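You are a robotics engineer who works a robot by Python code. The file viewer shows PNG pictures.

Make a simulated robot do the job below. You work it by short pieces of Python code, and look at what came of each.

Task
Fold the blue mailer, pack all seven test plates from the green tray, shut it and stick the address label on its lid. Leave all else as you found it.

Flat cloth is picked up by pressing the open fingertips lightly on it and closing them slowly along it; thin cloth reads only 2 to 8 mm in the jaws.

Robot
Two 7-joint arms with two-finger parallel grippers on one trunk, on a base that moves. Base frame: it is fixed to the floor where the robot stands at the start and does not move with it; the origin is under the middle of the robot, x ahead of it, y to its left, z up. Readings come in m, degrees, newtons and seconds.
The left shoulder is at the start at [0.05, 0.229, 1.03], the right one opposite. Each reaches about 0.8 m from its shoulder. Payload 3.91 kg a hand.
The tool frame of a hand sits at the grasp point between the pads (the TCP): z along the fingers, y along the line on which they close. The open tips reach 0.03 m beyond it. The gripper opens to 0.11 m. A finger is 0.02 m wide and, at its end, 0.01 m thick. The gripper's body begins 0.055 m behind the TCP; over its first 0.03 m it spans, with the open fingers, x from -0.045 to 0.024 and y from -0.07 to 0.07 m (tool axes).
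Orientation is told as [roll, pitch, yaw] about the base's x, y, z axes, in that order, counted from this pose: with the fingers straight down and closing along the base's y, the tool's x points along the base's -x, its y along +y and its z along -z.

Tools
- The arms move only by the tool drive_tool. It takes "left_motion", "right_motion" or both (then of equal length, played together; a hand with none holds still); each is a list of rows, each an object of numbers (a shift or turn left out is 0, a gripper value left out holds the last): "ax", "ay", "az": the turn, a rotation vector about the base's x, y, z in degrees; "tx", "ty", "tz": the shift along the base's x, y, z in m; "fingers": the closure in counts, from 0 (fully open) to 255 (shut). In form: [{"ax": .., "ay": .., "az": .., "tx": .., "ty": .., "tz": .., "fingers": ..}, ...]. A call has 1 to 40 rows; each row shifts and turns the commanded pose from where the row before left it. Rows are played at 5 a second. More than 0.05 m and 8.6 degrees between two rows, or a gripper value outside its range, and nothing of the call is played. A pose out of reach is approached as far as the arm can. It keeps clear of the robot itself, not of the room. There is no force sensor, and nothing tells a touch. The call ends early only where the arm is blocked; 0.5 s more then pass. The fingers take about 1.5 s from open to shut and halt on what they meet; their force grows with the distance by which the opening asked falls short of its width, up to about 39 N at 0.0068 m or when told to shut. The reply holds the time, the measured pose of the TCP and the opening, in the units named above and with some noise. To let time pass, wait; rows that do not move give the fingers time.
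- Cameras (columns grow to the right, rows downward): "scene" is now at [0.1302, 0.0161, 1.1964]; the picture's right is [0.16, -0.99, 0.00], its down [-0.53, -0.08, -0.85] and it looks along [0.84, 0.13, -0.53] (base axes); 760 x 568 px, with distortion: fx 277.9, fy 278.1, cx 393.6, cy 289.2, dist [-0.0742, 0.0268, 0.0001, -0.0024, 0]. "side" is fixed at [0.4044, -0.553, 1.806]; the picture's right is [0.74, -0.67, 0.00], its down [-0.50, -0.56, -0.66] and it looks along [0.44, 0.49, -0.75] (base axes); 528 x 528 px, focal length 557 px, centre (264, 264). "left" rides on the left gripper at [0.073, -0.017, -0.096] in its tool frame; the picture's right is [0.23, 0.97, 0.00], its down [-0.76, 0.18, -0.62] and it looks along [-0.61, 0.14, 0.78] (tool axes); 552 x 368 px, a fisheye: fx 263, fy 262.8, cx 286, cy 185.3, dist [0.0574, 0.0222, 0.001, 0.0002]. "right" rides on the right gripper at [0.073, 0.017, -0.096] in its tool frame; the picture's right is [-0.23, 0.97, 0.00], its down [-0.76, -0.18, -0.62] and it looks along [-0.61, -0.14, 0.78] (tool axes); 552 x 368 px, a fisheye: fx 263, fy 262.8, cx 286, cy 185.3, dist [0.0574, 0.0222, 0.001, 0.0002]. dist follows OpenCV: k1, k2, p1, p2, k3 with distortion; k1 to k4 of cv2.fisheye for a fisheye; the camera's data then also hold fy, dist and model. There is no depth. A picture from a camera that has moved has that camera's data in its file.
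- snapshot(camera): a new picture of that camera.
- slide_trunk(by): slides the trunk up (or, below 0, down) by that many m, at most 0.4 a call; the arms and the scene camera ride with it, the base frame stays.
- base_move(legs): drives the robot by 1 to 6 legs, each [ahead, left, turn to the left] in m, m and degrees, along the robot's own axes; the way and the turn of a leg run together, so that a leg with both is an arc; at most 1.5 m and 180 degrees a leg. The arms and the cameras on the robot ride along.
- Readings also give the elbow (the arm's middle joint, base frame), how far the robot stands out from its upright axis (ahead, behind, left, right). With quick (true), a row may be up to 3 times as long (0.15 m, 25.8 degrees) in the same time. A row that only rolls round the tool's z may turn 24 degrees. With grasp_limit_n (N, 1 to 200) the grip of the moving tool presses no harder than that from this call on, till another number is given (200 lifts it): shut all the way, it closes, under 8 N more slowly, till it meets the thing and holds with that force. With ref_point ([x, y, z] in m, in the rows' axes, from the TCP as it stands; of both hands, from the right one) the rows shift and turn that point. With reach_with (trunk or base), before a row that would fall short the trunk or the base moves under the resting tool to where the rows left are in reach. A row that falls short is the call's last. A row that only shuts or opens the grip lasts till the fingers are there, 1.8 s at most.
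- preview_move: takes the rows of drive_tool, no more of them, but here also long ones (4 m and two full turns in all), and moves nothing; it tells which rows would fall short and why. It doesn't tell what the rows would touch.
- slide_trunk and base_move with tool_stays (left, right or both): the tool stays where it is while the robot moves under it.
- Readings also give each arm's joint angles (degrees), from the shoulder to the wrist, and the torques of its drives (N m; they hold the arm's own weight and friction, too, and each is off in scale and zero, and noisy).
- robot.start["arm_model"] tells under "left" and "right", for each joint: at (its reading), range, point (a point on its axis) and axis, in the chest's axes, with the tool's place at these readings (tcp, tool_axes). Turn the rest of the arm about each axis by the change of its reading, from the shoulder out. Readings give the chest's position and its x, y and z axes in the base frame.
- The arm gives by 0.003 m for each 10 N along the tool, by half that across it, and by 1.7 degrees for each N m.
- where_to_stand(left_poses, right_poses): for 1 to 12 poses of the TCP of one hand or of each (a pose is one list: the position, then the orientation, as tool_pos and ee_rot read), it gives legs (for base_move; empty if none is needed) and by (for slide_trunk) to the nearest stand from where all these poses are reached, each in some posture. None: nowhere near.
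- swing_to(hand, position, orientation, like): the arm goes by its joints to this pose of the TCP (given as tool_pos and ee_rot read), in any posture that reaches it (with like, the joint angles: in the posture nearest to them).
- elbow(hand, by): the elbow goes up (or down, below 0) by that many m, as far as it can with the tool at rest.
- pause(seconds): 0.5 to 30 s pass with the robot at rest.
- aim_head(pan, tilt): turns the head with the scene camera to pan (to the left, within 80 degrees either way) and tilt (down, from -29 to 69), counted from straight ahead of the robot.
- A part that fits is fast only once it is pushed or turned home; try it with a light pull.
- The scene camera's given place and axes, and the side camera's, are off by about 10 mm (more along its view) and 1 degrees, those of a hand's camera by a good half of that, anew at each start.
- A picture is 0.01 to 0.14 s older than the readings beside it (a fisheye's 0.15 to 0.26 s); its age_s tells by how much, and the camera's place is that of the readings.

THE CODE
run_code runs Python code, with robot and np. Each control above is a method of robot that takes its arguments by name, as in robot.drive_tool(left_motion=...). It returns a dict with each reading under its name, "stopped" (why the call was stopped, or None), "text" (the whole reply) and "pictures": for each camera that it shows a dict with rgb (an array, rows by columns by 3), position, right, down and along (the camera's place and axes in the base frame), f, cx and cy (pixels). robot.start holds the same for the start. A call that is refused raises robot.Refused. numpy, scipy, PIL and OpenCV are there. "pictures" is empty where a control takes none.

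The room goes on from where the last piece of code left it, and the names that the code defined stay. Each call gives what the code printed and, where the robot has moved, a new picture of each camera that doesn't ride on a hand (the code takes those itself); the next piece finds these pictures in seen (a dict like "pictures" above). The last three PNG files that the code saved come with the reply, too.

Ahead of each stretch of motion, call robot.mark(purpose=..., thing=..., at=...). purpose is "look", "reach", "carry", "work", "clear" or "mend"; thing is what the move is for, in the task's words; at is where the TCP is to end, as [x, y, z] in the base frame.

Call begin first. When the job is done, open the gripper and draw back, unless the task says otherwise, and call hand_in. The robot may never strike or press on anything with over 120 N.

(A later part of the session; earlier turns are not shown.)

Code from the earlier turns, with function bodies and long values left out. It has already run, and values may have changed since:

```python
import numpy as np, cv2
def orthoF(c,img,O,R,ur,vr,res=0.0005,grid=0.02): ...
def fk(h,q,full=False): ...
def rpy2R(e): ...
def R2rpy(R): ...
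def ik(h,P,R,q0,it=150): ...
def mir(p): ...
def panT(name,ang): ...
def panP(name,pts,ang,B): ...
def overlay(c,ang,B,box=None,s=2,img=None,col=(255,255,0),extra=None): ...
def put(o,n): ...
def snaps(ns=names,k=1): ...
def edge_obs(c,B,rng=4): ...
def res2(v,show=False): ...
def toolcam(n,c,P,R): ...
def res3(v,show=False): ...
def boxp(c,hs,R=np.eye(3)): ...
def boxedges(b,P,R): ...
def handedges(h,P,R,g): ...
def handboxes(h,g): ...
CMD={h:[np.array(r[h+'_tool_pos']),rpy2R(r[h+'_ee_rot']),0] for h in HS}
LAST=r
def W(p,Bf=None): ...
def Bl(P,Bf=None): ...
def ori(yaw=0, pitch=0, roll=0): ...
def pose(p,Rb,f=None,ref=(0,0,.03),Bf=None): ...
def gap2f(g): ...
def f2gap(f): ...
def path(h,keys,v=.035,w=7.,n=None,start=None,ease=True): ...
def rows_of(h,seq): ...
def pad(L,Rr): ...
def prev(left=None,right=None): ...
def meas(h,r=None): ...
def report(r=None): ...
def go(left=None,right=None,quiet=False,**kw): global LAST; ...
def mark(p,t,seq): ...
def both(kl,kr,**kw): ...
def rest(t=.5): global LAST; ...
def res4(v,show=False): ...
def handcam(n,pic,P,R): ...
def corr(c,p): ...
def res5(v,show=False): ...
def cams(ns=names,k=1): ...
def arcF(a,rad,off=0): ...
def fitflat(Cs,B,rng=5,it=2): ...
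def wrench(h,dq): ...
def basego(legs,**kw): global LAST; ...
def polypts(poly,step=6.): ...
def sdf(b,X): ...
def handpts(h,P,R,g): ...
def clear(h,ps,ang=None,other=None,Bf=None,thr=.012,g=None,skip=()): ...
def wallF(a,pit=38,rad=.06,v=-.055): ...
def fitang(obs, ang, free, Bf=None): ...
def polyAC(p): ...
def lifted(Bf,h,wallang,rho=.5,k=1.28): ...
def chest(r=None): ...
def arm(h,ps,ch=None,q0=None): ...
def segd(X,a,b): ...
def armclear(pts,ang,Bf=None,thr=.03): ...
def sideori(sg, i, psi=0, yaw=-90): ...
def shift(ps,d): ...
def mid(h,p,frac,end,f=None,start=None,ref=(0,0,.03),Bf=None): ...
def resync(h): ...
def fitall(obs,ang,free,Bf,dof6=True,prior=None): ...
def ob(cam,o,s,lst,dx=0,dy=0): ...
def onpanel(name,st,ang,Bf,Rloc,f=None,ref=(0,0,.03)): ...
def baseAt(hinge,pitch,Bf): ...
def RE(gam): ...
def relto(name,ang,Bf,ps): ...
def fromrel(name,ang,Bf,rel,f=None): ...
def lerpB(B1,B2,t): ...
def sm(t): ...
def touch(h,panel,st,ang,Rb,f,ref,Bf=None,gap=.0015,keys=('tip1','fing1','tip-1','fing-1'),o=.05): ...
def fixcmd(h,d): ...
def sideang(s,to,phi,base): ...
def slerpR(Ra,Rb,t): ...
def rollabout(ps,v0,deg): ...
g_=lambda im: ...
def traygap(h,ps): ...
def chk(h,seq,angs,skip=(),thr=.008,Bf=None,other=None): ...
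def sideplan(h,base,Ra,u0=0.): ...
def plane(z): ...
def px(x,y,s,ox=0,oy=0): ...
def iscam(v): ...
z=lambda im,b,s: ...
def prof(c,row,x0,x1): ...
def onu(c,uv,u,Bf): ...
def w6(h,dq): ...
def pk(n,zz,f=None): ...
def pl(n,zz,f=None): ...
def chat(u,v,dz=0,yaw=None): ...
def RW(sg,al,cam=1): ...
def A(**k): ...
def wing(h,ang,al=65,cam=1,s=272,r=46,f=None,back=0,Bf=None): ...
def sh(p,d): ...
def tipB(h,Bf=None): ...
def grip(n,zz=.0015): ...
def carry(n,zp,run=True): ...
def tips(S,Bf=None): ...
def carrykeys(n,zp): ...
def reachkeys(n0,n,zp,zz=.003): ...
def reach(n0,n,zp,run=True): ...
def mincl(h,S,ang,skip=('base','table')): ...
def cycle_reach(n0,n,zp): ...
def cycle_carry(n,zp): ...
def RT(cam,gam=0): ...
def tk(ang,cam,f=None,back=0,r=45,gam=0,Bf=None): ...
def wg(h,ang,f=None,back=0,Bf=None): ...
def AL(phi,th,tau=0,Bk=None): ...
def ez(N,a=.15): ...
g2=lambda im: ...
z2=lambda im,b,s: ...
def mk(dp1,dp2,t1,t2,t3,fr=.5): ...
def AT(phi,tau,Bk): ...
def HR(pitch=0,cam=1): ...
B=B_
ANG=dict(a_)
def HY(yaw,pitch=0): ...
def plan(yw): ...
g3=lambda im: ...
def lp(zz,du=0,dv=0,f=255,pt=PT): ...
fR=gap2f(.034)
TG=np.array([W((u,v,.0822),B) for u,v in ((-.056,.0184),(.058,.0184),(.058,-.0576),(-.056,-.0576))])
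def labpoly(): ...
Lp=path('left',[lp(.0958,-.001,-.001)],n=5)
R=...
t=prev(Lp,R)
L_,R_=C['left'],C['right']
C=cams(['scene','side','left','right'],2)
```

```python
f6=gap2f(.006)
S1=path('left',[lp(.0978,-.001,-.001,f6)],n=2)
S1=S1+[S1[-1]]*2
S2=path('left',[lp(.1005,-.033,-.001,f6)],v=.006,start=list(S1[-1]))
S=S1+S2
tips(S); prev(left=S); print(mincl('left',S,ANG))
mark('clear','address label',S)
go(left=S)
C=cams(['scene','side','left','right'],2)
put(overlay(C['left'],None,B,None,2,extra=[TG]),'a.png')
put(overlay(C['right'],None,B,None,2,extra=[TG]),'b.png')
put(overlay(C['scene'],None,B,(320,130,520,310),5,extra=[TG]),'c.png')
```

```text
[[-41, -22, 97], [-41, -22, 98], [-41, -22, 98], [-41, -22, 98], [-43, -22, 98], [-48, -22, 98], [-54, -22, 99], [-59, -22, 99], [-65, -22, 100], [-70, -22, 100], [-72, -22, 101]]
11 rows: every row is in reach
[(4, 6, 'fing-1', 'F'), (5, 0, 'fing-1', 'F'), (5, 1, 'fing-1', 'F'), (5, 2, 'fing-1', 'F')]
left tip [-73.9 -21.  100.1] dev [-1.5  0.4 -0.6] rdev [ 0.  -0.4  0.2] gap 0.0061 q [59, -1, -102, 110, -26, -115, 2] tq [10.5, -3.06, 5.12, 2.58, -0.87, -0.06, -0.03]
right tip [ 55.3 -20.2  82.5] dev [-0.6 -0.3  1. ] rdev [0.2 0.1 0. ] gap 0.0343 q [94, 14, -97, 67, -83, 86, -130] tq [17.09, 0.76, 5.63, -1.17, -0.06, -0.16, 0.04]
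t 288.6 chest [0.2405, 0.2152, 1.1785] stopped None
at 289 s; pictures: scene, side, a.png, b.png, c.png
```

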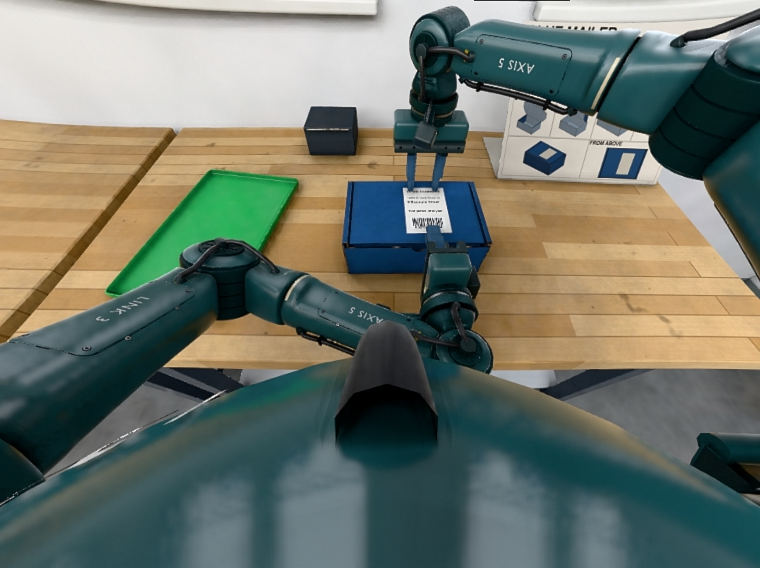

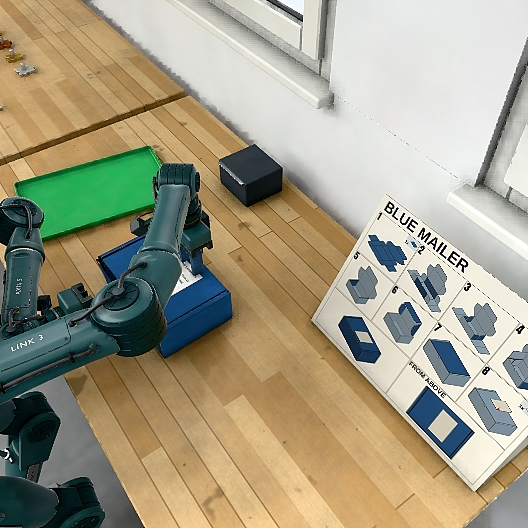

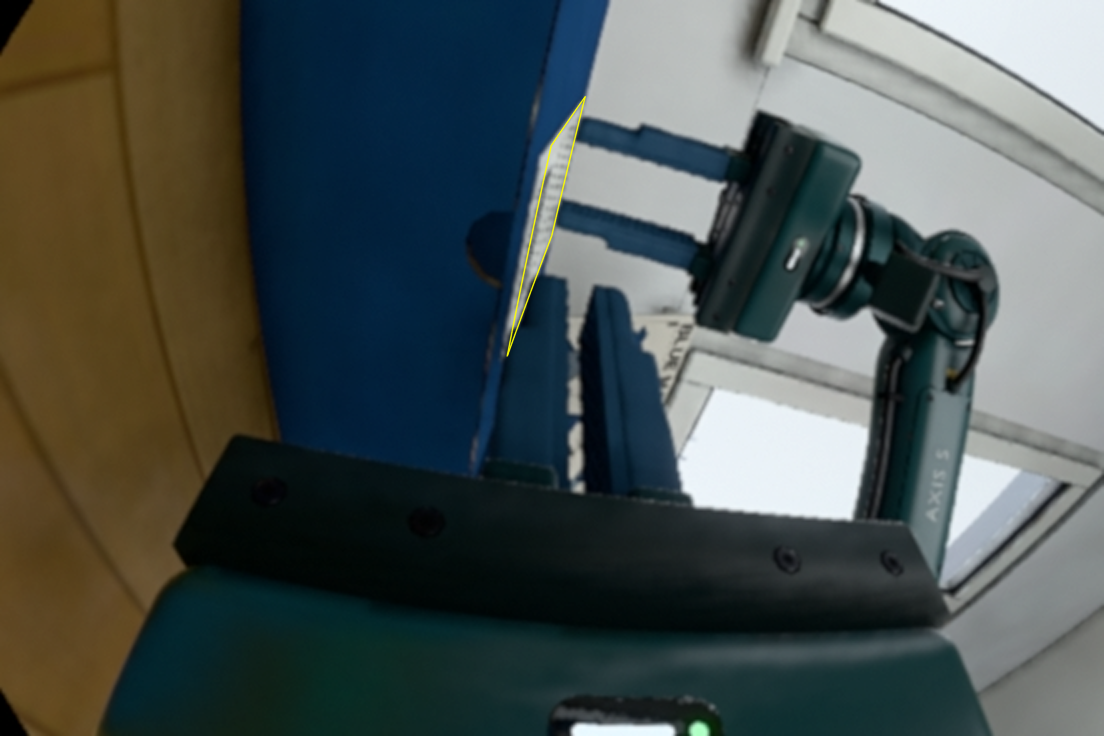

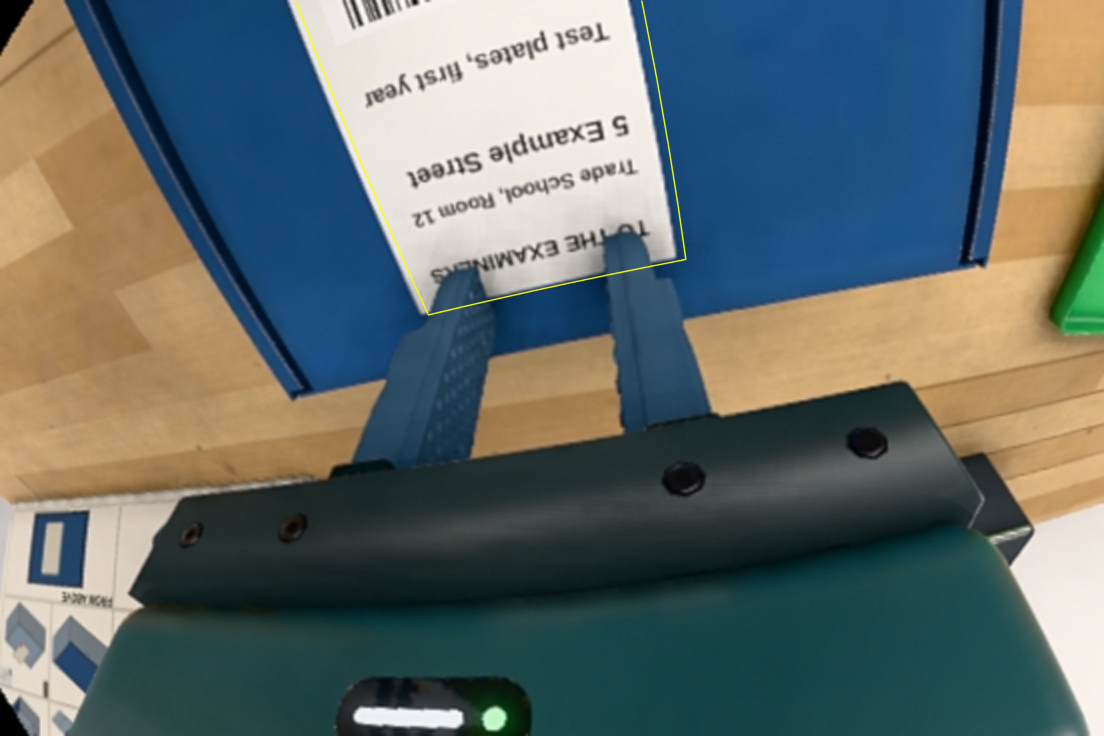

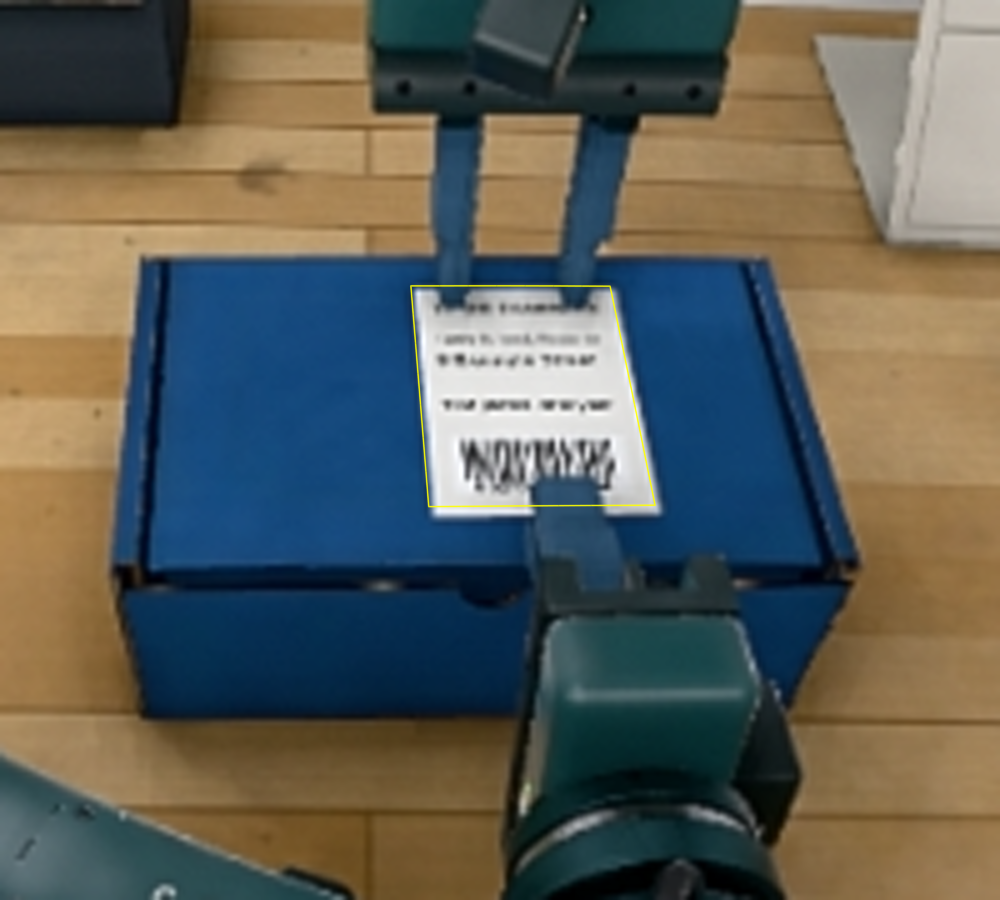

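```python
Cs=cams(['side'],6)
put(z(Cs['side']['rgb'],(308,190,528,500),4.5),'a.png')
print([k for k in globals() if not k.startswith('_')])
```

```text
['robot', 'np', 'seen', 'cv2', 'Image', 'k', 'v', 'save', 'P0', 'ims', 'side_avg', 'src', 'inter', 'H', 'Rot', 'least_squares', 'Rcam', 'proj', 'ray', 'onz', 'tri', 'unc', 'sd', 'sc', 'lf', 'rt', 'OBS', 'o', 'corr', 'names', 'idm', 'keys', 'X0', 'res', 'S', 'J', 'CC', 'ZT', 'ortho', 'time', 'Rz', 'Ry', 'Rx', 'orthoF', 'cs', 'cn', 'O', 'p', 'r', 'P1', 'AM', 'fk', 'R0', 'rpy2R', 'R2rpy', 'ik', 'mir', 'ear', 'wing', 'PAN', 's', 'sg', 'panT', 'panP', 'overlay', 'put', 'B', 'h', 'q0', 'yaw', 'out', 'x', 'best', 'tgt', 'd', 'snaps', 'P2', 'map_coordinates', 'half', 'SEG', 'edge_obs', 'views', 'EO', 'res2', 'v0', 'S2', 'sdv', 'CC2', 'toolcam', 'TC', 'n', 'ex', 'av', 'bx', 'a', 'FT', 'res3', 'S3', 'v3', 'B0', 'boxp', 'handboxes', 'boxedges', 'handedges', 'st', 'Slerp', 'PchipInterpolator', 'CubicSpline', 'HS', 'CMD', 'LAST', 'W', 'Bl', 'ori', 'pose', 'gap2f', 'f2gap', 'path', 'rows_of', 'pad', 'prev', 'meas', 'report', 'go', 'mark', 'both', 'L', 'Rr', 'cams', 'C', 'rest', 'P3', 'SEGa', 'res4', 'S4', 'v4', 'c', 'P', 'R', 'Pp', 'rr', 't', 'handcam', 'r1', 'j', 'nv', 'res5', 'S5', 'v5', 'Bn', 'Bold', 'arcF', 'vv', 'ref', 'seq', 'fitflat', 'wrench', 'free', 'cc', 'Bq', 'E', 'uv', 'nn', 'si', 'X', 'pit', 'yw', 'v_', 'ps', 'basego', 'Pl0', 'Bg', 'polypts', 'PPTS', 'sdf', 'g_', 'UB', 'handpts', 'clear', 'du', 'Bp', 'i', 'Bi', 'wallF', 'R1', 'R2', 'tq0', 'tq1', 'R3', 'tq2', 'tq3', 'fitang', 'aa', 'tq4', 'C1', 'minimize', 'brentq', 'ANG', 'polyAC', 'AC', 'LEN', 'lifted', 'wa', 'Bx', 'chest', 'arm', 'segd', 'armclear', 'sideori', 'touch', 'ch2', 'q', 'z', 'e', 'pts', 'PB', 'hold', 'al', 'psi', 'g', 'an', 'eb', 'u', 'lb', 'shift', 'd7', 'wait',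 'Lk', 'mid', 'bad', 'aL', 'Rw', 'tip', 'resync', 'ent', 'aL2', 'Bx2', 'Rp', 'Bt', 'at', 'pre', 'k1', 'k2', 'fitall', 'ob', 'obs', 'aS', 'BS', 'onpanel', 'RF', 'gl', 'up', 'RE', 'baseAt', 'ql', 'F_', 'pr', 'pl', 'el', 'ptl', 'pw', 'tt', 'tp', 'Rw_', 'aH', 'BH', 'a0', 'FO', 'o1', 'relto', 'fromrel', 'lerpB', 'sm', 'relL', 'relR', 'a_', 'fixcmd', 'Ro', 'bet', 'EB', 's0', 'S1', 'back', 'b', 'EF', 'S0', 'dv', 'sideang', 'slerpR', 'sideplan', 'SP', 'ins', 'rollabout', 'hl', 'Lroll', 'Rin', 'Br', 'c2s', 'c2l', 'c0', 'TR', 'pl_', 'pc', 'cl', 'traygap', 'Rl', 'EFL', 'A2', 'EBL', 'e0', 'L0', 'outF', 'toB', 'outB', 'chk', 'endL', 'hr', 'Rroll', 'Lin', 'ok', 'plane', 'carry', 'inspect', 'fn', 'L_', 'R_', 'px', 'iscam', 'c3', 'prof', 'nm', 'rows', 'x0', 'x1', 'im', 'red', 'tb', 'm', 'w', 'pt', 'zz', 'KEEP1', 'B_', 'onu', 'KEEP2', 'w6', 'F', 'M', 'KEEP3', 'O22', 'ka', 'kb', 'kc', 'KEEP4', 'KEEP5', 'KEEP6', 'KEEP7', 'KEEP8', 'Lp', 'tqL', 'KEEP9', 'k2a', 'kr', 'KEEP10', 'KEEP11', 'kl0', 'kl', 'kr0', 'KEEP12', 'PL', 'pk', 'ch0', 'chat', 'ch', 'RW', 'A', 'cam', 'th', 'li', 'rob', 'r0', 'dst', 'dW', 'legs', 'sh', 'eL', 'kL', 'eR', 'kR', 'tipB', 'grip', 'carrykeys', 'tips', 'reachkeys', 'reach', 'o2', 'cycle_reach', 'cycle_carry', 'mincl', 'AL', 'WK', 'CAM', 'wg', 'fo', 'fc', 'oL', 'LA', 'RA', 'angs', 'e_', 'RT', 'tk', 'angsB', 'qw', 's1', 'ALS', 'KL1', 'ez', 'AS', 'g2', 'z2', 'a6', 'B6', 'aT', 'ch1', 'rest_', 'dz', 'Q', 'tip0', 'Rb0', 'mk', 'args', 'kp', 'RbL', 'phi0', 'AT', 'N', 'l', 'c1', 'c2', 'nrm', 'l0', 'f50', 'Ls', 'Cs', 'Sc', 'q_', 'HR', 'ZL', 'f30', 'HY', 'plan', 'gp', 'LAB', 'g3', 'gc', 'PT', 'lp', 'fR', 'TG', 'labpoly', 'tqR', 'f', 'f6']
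at 289 s; pictures: a.png
```

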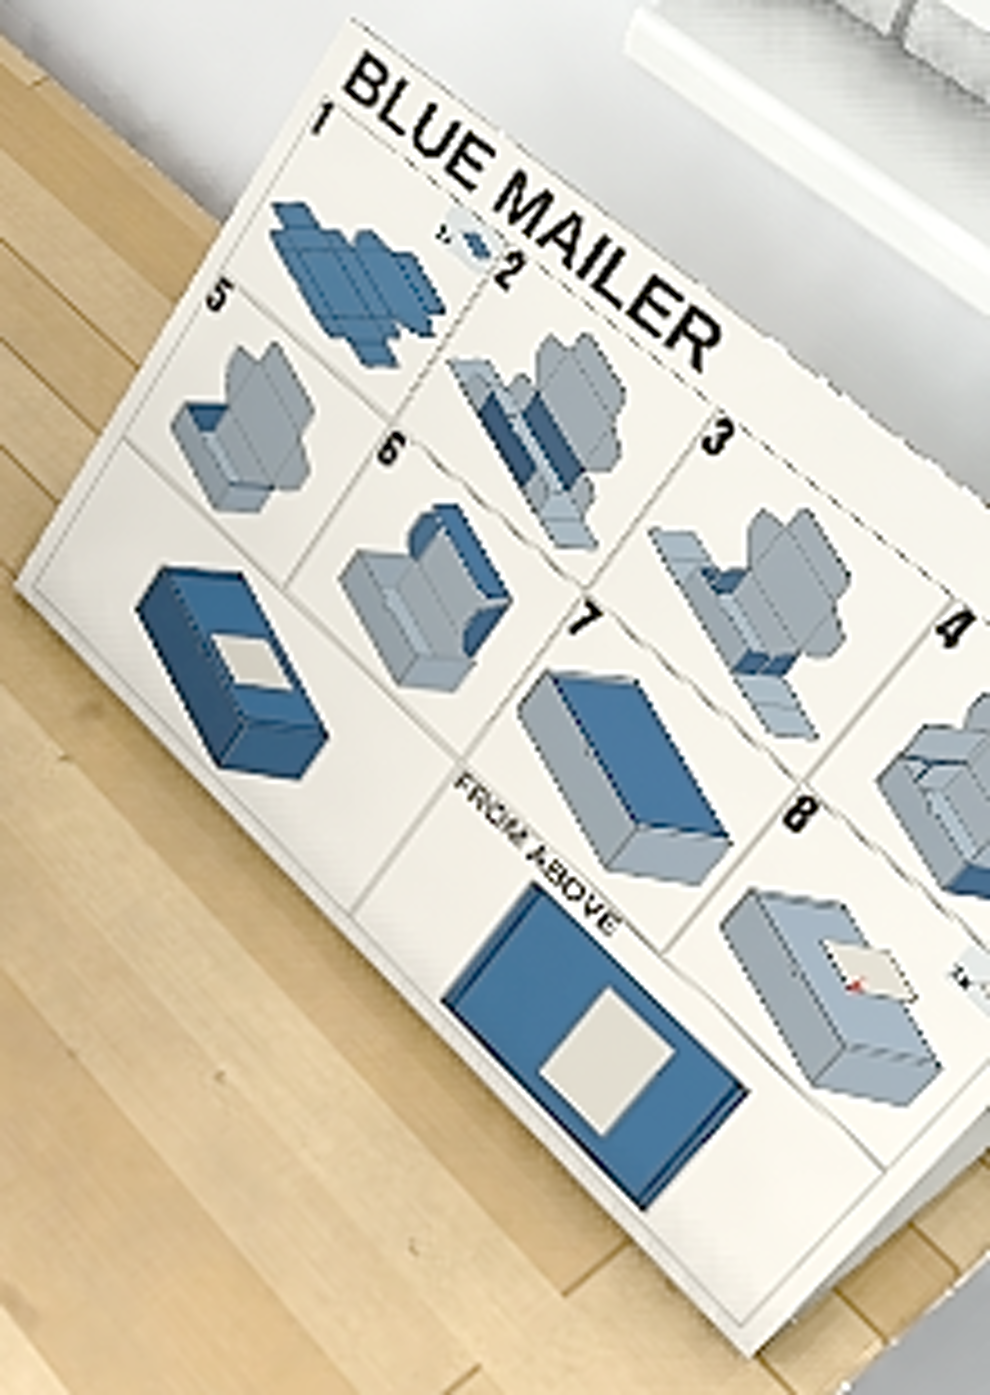

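```python
eL=pose((-.10,.17,.20),HY(-25,20),0)
kL=[mid('left',(-.082,.002,.13),.15,eL,gap2f(.012)),eL]
SL=path('left',kL,v=.03)
tips(SL); prev(left=SL); print(mincl('left',SL,ANG,skip=()))
print([clear('left',s,None,tuple(CMD['right'])) for s in SL])
```

```text
[[-75, -17, 108], [-81, -2, 126], [-85, 16, 141], [-88, 36, 155], [-91, 58, 167], [-94, 81, 179], [-96, 106, 188], [-98, 133, 195], [-100, 160, 199], [-100, 170, 200]]
10 rows: left hand would fall short: row 6, 7, 8, 9, 10 (row 6: joint 4 at its end (1 is at the shoulder); short by 0.011 m and 1.0 degrees; the last pose is in reach with the trunk moved by -0.2 m; with reach_with the robot looks for a place from which the rows are in reach)
[(15, 0, 'tip-1', 'F'), (18, 0, 'tip-1', 'lid'), (18, 0, 'tip-1', 'tuck')]
[[], [], [], [], [], [], [], [], [], []]
at 289 s; pictures: scene, side
```

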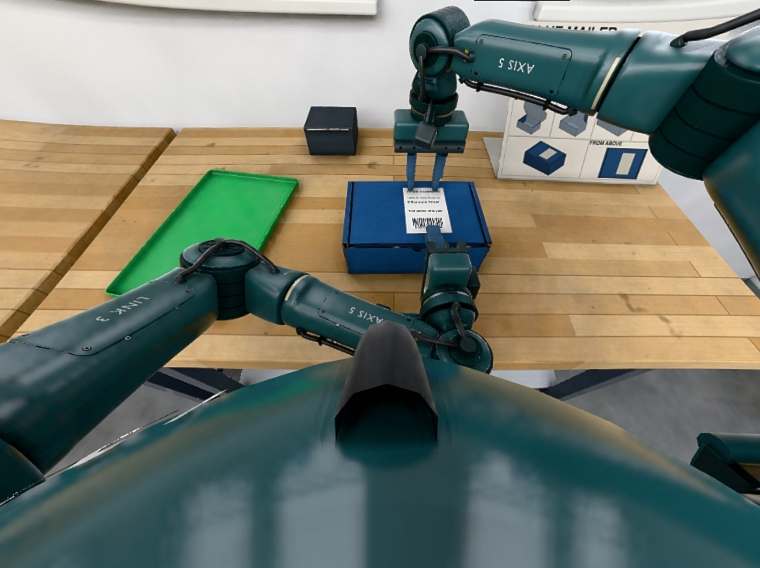

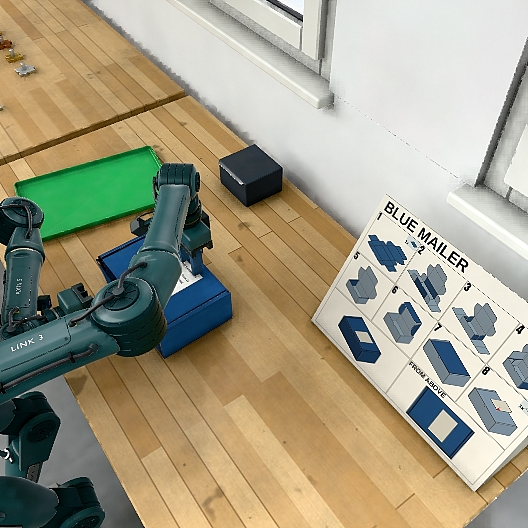

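```python
for p,yw,pt in [((-.04,.19,.19),-35,20),((-.03,.20,.19),-45,25),((-.05,.17,.17),-40,15),((-.02,.22,.18),-30,30)]:
    eL=pose(p,HY(yw,pt),0)
    kL=[mid('left',(-.076,.002,.13),.15,eL,gap2f(.012)),eL]
    SL=path('left',kL,v=.03)
    print(p,yw,pt); prev(left=SL); print(mincl('left',SL,ANG,skip=()),[c for c in [clear('left',s,None,tuple(CMD['right'])) for s in SL] if c])
```

```text
(-0.04, 0.19, 0.19) -35 20
11 rows: left hand would fall short: row 7, 8, 9, 10, 11 (row 7: joint 4 at its end (1 is at the shoulder); short by 0.021 m and 3.0 degrees; another posture of the arm reaches the last pose; with reach_with the robot looks for a place from which the rows are in reach)
[(15, 0, 'tip-1', 'F'), (17, 0, 'tip-1', 'lid'), (17, 0, 'tip-1', 'tuck')] []
(-0.03, 0.2, 0.19) -45 25
11 rows: left hand would fall short: row 6, 7, 8, 9 (row 6: joint 4 at its end (1 is at the shoulder); short by 0.004 m and 1.0 degrees; another posture of the arm reaches the last pose; with reach_with the robot looks for a place from which the rows are in reach)
[(15, 0, 'tip-1', 'F'), (18, 0, 'tip-1', 'lid'), (18, 0, 'tip-1', 'tuck')] []
(-0.05, 0.17, 0.17) -40 15
10 rows: left hand would fall short: row 7, 8, 9 (row 7: joint 4 at its end (1 is at the shoulder); short by 0.023 m and 4.0 degrees; another posture of the arm reaches the last pose; with reach_with the robot looks for a place from which the rows are in reach)
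[(15, 0, 'tip-1', 'F'), (18, 0, 'tip-1', 'lid'), (18, 0, 'tip-1', 'tuck')] []
(-0.02, 0.22, 0.18) -30 30
12 rows: left hand would fall short: row 8, 9, 10 (row 8: joint 4 at its end (1 is at the shoulder); short by 0.03 m and 4.0 degrees; another posture of the arm reaches the last pose; with reach_with the robot looks for a place from which the rows are in reach)
[(14, 0, 'tip-1', 'F'), (17, 0, 'tip-1', 'lid'), (17, 0, 'tip-1', 'tuck')] []
at 289 s; pictures: scene, side
```

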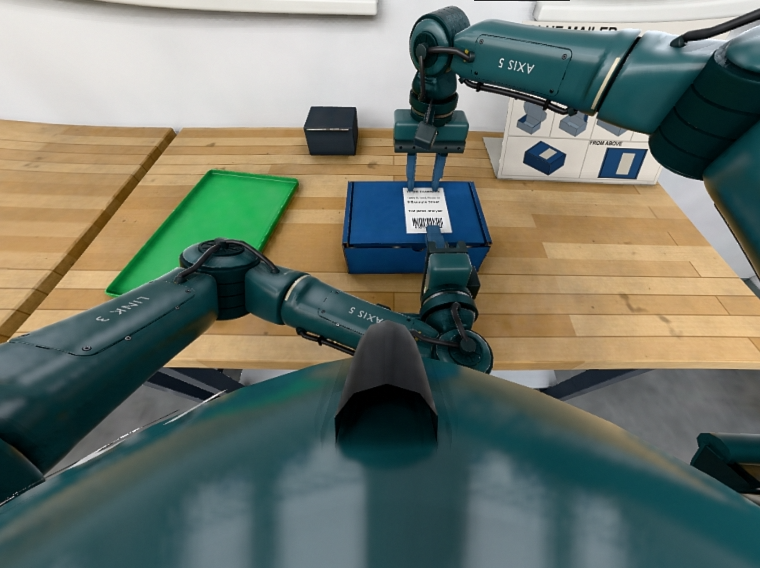

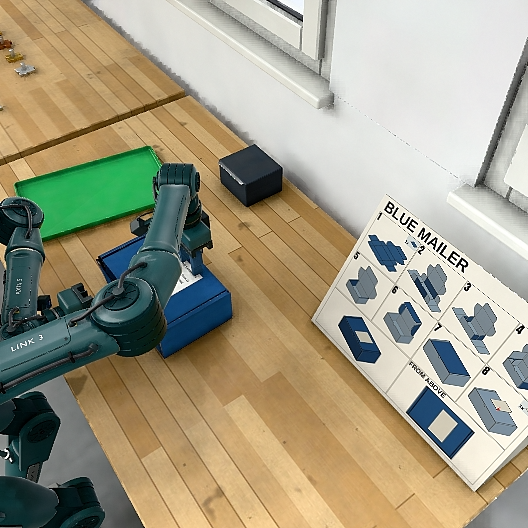

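```python
for p,yw,pt,m,fr in [((-.01,.19,.19),-20,55,(-.07,.002,.13),.2),((0.0,.19,.19),-35,50,(-.068,.002,.13),.2),((0.01,.2,.19),-45,40,(-.066,.002,.13),.2),((-.02,.19,.18),-20,65,(-.07,.002,.13),.25)]:
    eL=pose(p,HY(yw,pt),0)
    kL=[mid('left',m,fr,eL,gap2f(.012)),eL]
    SL=path('left',kL,v=.03)
    print(p,yw,pt); prev(left=SL); print(mincl('left',SL,ANG,skip=()),[c for c in [clear('left',s,None,tuple(CMD['right']),thr=.025) for s in SL] if c])
```

```text
(-0.01, 0.19, 0.19) -20 55
11 rows: every row is in reach
[(15, 0, 'tip-1', 'F'), (17, 0, 'tip-1', 'lid'), (17, 0, 'tip-1', 'tuck')] [[('tip1', 'rightcam', 31), ('fing1', 'rightcam', 37)]]
(0.0, 0.19, 0.19) -35 50
11 rows: every row is in reach
[(14, 0, 'tip-1', 'F'), (17, 0, 'tip-1', 'lid'), (17, 0, 'tip-1', 'tuck')] [[('tip1', 'rightcam', 37)], [('tip1', 'rightcam', 29), ('fing1', 'rightcam', 36)]]
(0.01, 0.2, 0.19) -45 40
12 rows: every row is in reach
[(14, 0, 'tip-1', 'F'), (16, 0, 'tip-1', 'lid'), (16, 0, 'tip-1', 'tuck')] [[('tip1', 'rightcam', 29)], [('tip1', 'rightcam', 35)]]
(-0.02, 0.19, 0.18) -20 65
11 rows: every row is in reach
[(13, 0, 'tip-1', 'F'), (15, 0, 'tip-1', 'lid'), (15, 0, 'tip-1', 'tuck')] [[('tip1', 'rightcam', 35)], [('tip1', 'rightcam', 34), ('fing1', 'rightcam', 33)]]
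at 289 s; pictures: scene, side
```

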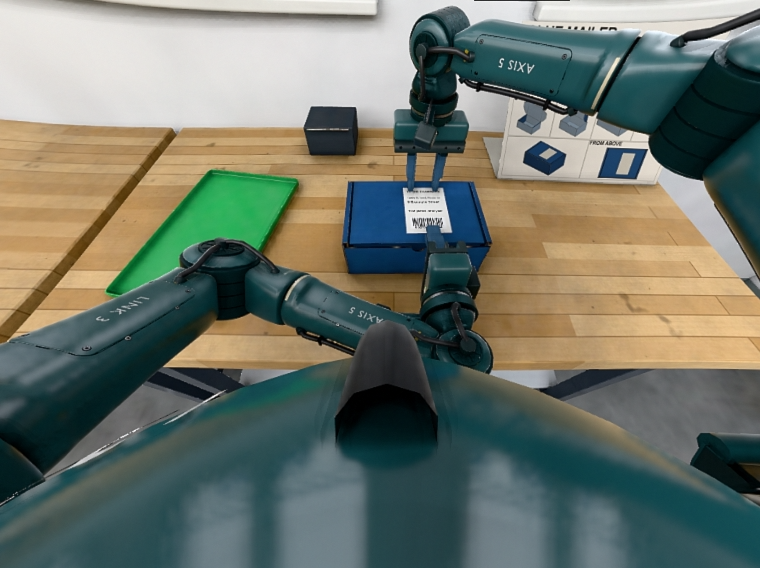

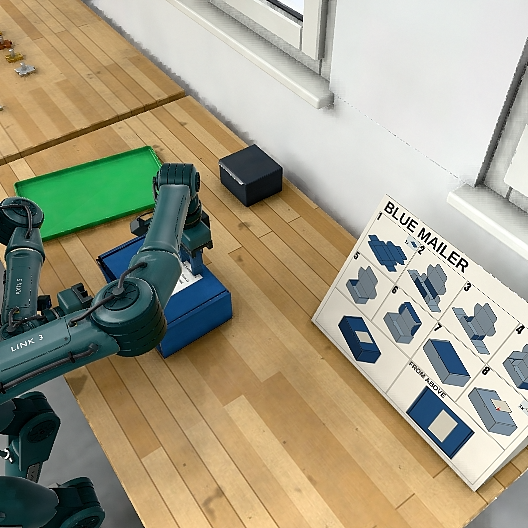

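```python
eL=pose((-.01,.20,.19),HY(-25,55),0)
kL=[mid('left',(-.074,.008,.13),.2,eL,gap2f(.012)),eL]
SL=path('left',kL,v=.03)
t=prev(left=SL); print(mincl('left',SL,ANG,skip=()),[c for c in [clear('left',s,None,tuple(CMD['right']),thr=.025) for s in SL] if c]); print(LAST['left_elbow'] if 'left_elbow' in LAST else list(LAST))
if 'every row' in t:
    mark('clear','address label',SL); go(left=SL)
    C=cams(['scene','side','left','right'],2)
    put(overlay(C['left'],None,B,None,2,extra=[TG]),'a.png')
    put(overlay(C['scene'],None,B,(320,130,520,310),5,extra=[TG]),'c.png')
```

```text
11 rows: every row is in reach
[(14, 0, 'tip-1', 'F'), (17, 0, 'tip-1', 'lid'), (17, 0, 'tip-1', 'tuck')] []
[0.5755, 0.3892, 1.0144]
left tip [-10.5 200.6 190.7] dev [-0.7  0.4  0.6] rdev [-0.  -0.3  0.5] gap 0.1103 q [60, 42, -39, 123, 60, -100, -53] tq [11.09, 1.24, 4.82, 0.94, -0.37, 0.27, -0.02]
right tip [ 55.3 -20.3  82.5] dev [-0.6 -0.4  1. ] rdev [0.2 0.1 0. ] gap 0.0347 q [94, 14, -97, 67, -83, 86, -130] tq [17.02, -0.18, 5.84, -1.61, -0.13, -0.07, 0.01]
t 291.4 chest [0.2401, 0.2155, 1.1801] stopped None
at 291 s; pictures: scene, side, a.png, c.png
```

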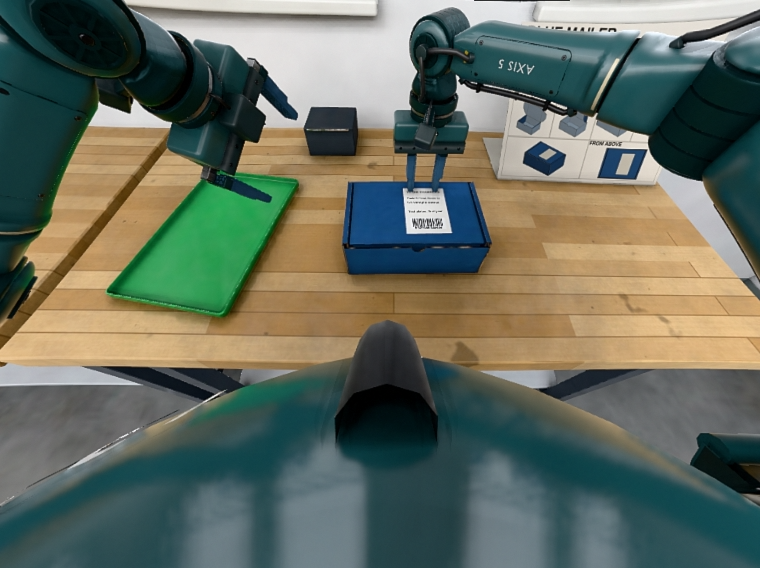

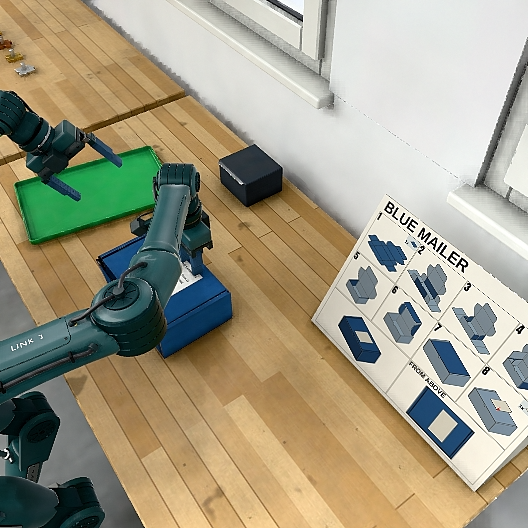

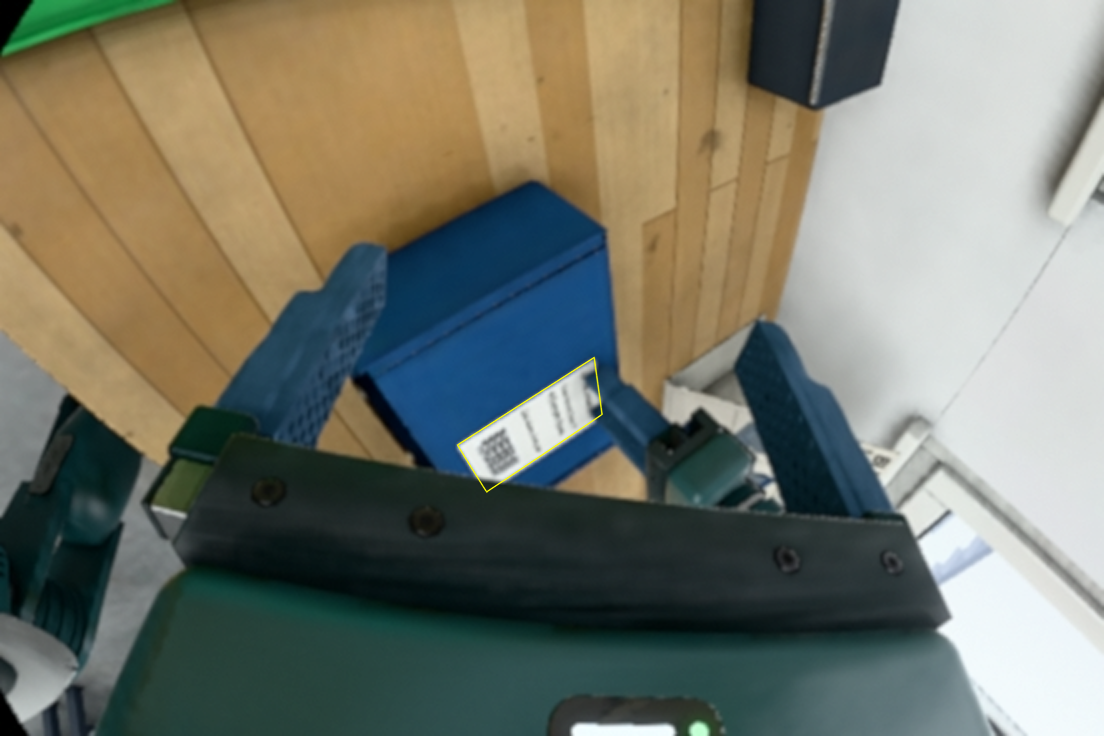

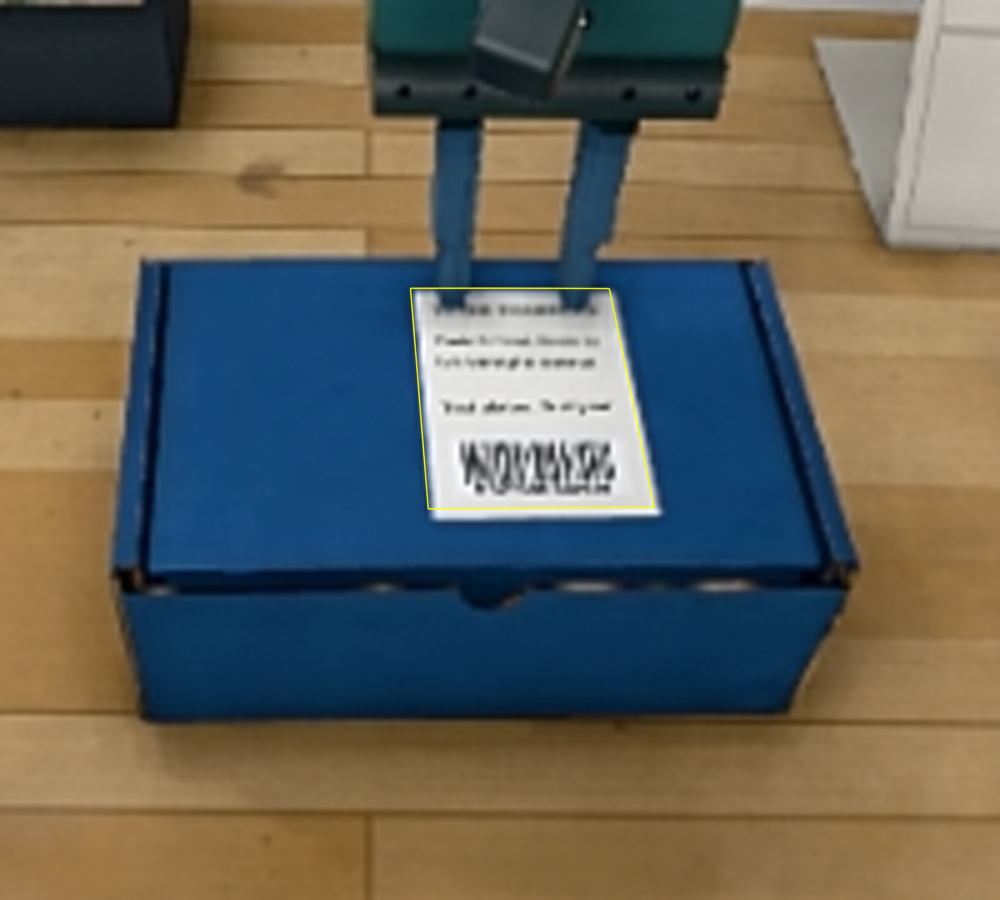

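```python
def rp(u,zz,v=-.021,f=None): return pose((u,v,zz),ori(0),fR if f is None else f)
tq_a=np.array(LAST['right_joint torques'])
S=path('right',[rp(.056,.0775,-.02)],n=2); S+= [S[-1]]*2
mark('work','address label',S); go(right=S)
print(wrench('right',np.array(LAST['right_joint torques'])-tq_a).round(1))
S=path('right',[rp(.052,.088),rp(.028,.093),rp(.005,.088)],v=.018)
S+=path('right',[rp(.003,.077)],n=3,start=list(S[-1])); S+=[S[-1]]*2
tips(S); prev(right=S)
mark('work','address label',S); go(right=S)
print(wrench('right',np.array(LAST['right_joint torques'])-tq_a).round(1))
C=cams(['scene','side','left','right'],2)
put(overlay(C['right'],None,B,None,2,extra=[TG]),'b.png')
put(overlay(C['scene'],None,B,(320,130,520,310),5,extra=[TG]),'c.png')
```

```text
left tip [-11.6 203.  190.4] dev [-1.8  3.   0.3] rdev [-0.1 -0.4  0.2] gap 0.1103 q [60, 42, -39, 124, 61, -100, -54] tq [11.88, 1.21, 4.92, 0.8, -0.36, 0.28, -0.04]
right tip [ 55.3 -20.3  82.2] dev [-0.7 -0.4  4.7] rdev [0.2 0.  0. ] gap 0.0342 q [94, 14, -97, 67, -84, 86, -130] tq [13.93, 0.74, 3.84, -1.96, -0.16, 0.07, -0.01]
t 292.2 chest [0.2396, 0.2158, 1.1802] stopped None
[-0.2 -0.8 -6. ]
[[52, -21, 88], [35, -21, 93], [17, -21, 92], [5, -21, 88], [4, -21, 85], [4, -21, 80], [3, -21, 77], [3, -21, 77], [3, -21, 77]]
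9 rows: every row is in reach
left tip [-11.4 202.7 190.4] dev [-1.6  2.6  0.3] rdev [ 0.  -0.4  0.2] gap 0.1103 q [60, 42, -39, 124, 60, -100, -54] tq [11.24, 2.04, 5.16, 0.66, -0.28, 0.33, -0.07]
right tip [  2.  -21.   80.1] dev [-1.1 -0.1  3.1] rdev [ 0.2 -0.2  0. ] gap 0.0344 q [95, 21, -97, 84, -85, 85, -120] tq [13.33, -0.22, 5.35, -0.64, 0.29, -0.16, -0.02]
t 294.1 chest [0.2398, 0.2155, 1.1802] stopped None
[-1.5  1.3 -5. ]
at 294 s; pictures: scene, side, b.png, c.png
```

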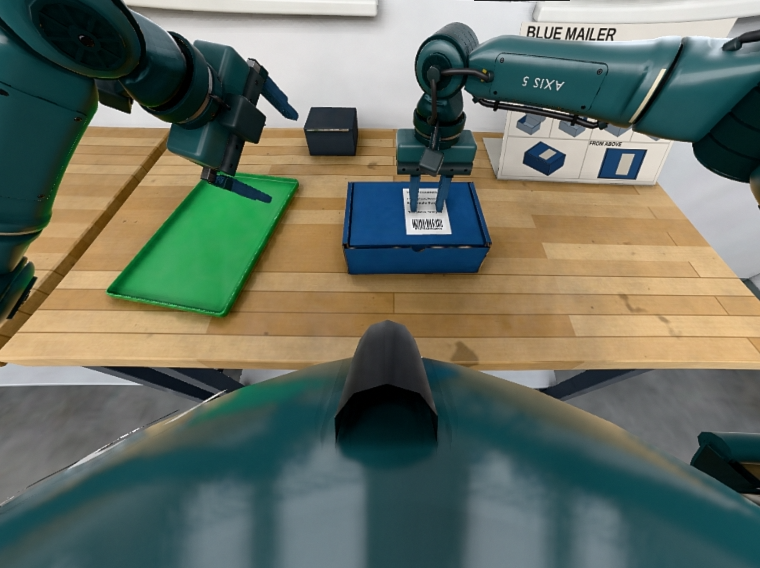

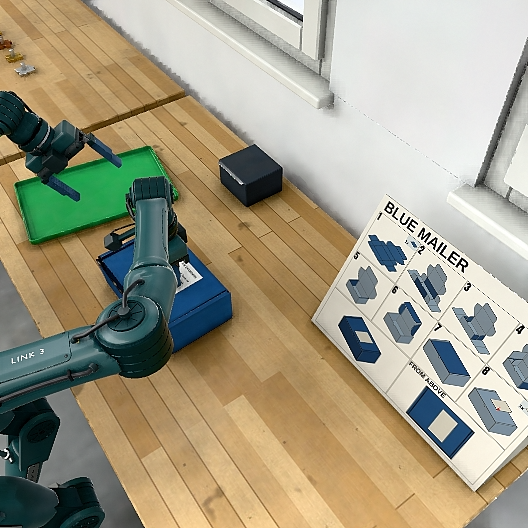

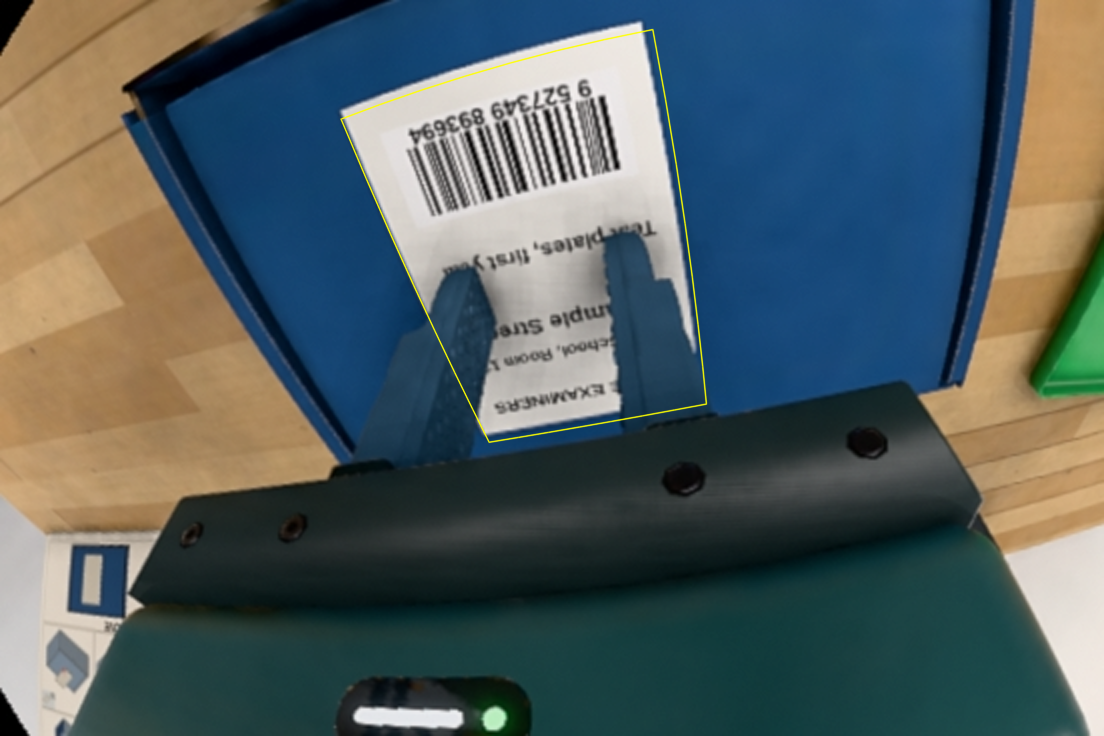

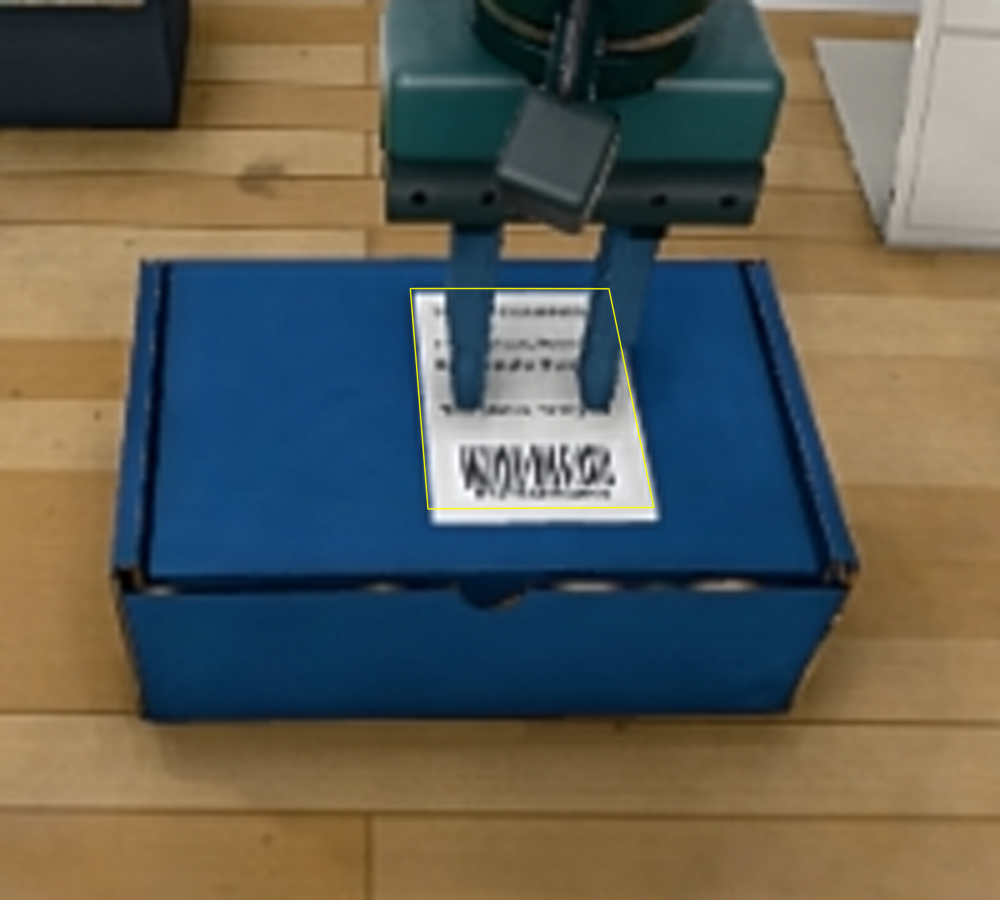

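```python
S=path('right',[rp(.003,.074)],n=1); S+=[S[-1]]*2
mark('work','address label',S); go(right=S)
print(wrench('right',np.array(LAST['right_joint torques'])-tq_a).round(1))
S=path('right',[rp(.0,.087),rp(-.02,.092),rp(-.04,.087)],v=.018)
S+=path('right',[rp(-.043,.074)],n=3,start=list(S[-1])); S+=[S[-1]]*2
tips(S); prev(right=S)
mark('work','address label',S); go(right=S)
print(wrench('right',np.array(LAST['right_joint torques'])-tq_a).round(1))
C=cams(['scene','side','left','right'],2)
put(overlay(C['right'],None,B,None,2,extra=[TG]),'b.png')
put(overlay(C['scene'],None,B,(320,130,520,310),5,extra=[TG]),'c.png')
```

```text
left tip [-11.7 202.7 190.5] dev [-1.9  2.7  0.4] rdev [ 0.  -0.4  0.2] gap 0.1103 q [60, 42, -39, 124, 60, -100, -54] tq [11.34, 1.96, 5.07, 0.68, -0.27, 0.34, -0.07]
right tip [  2.  -21.   79.9] dev [-1.2 -0.1  5.9] rdev [ 0.2 -0.4  0. ] gap 0.0344 q [95, 21, -97, 84, -85, 85, -120] tq [10.19, -0.12, 2.93, -0.39, 0.39, -0.23, 0.08]
t 294.8 chest [0.2405, 0.2162, 1.1812] stopped None
[ -1.6   1.7 -12.3]
[[1, -21, 86], [-13, -21, 91], [-29, -21, 91], [-40, -21, 87], [-41, -21, 83], [-42, -21, 78], [-43, -21, 74], [-43, -21, 74], [-43, -21, 74]]
9 rows: every row is in reach
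left tip [-11.3 202.6 190.3] dev [-1.5  2.6  0.2] rdev [-0.1 -0.4  0.2] gap 0.1103 q [60, 42, -39, 124, 61, -100, -54] tq [11.24, 2.12, 5.1, 0.59, -0.28, 0.34, -0.08]
right tip [-42.4 -22.2  79.1] dev [ 0.4 -1.4  5.1] rdev [ 0.3 -0.5  0. ] gap 0.0344 q [97, 25, -98, 96, -85, 84, -111] tq [10.27, -0.13, 3.3, 0.3, 0.79, -0.06, 0.07]
t 296.7 chest [0.2409, 0.2154, 1.1801] stopped None
[ -3.9   1.5 -11.1]
at 297 s; pictures: scene, side, b.png, c.png
```

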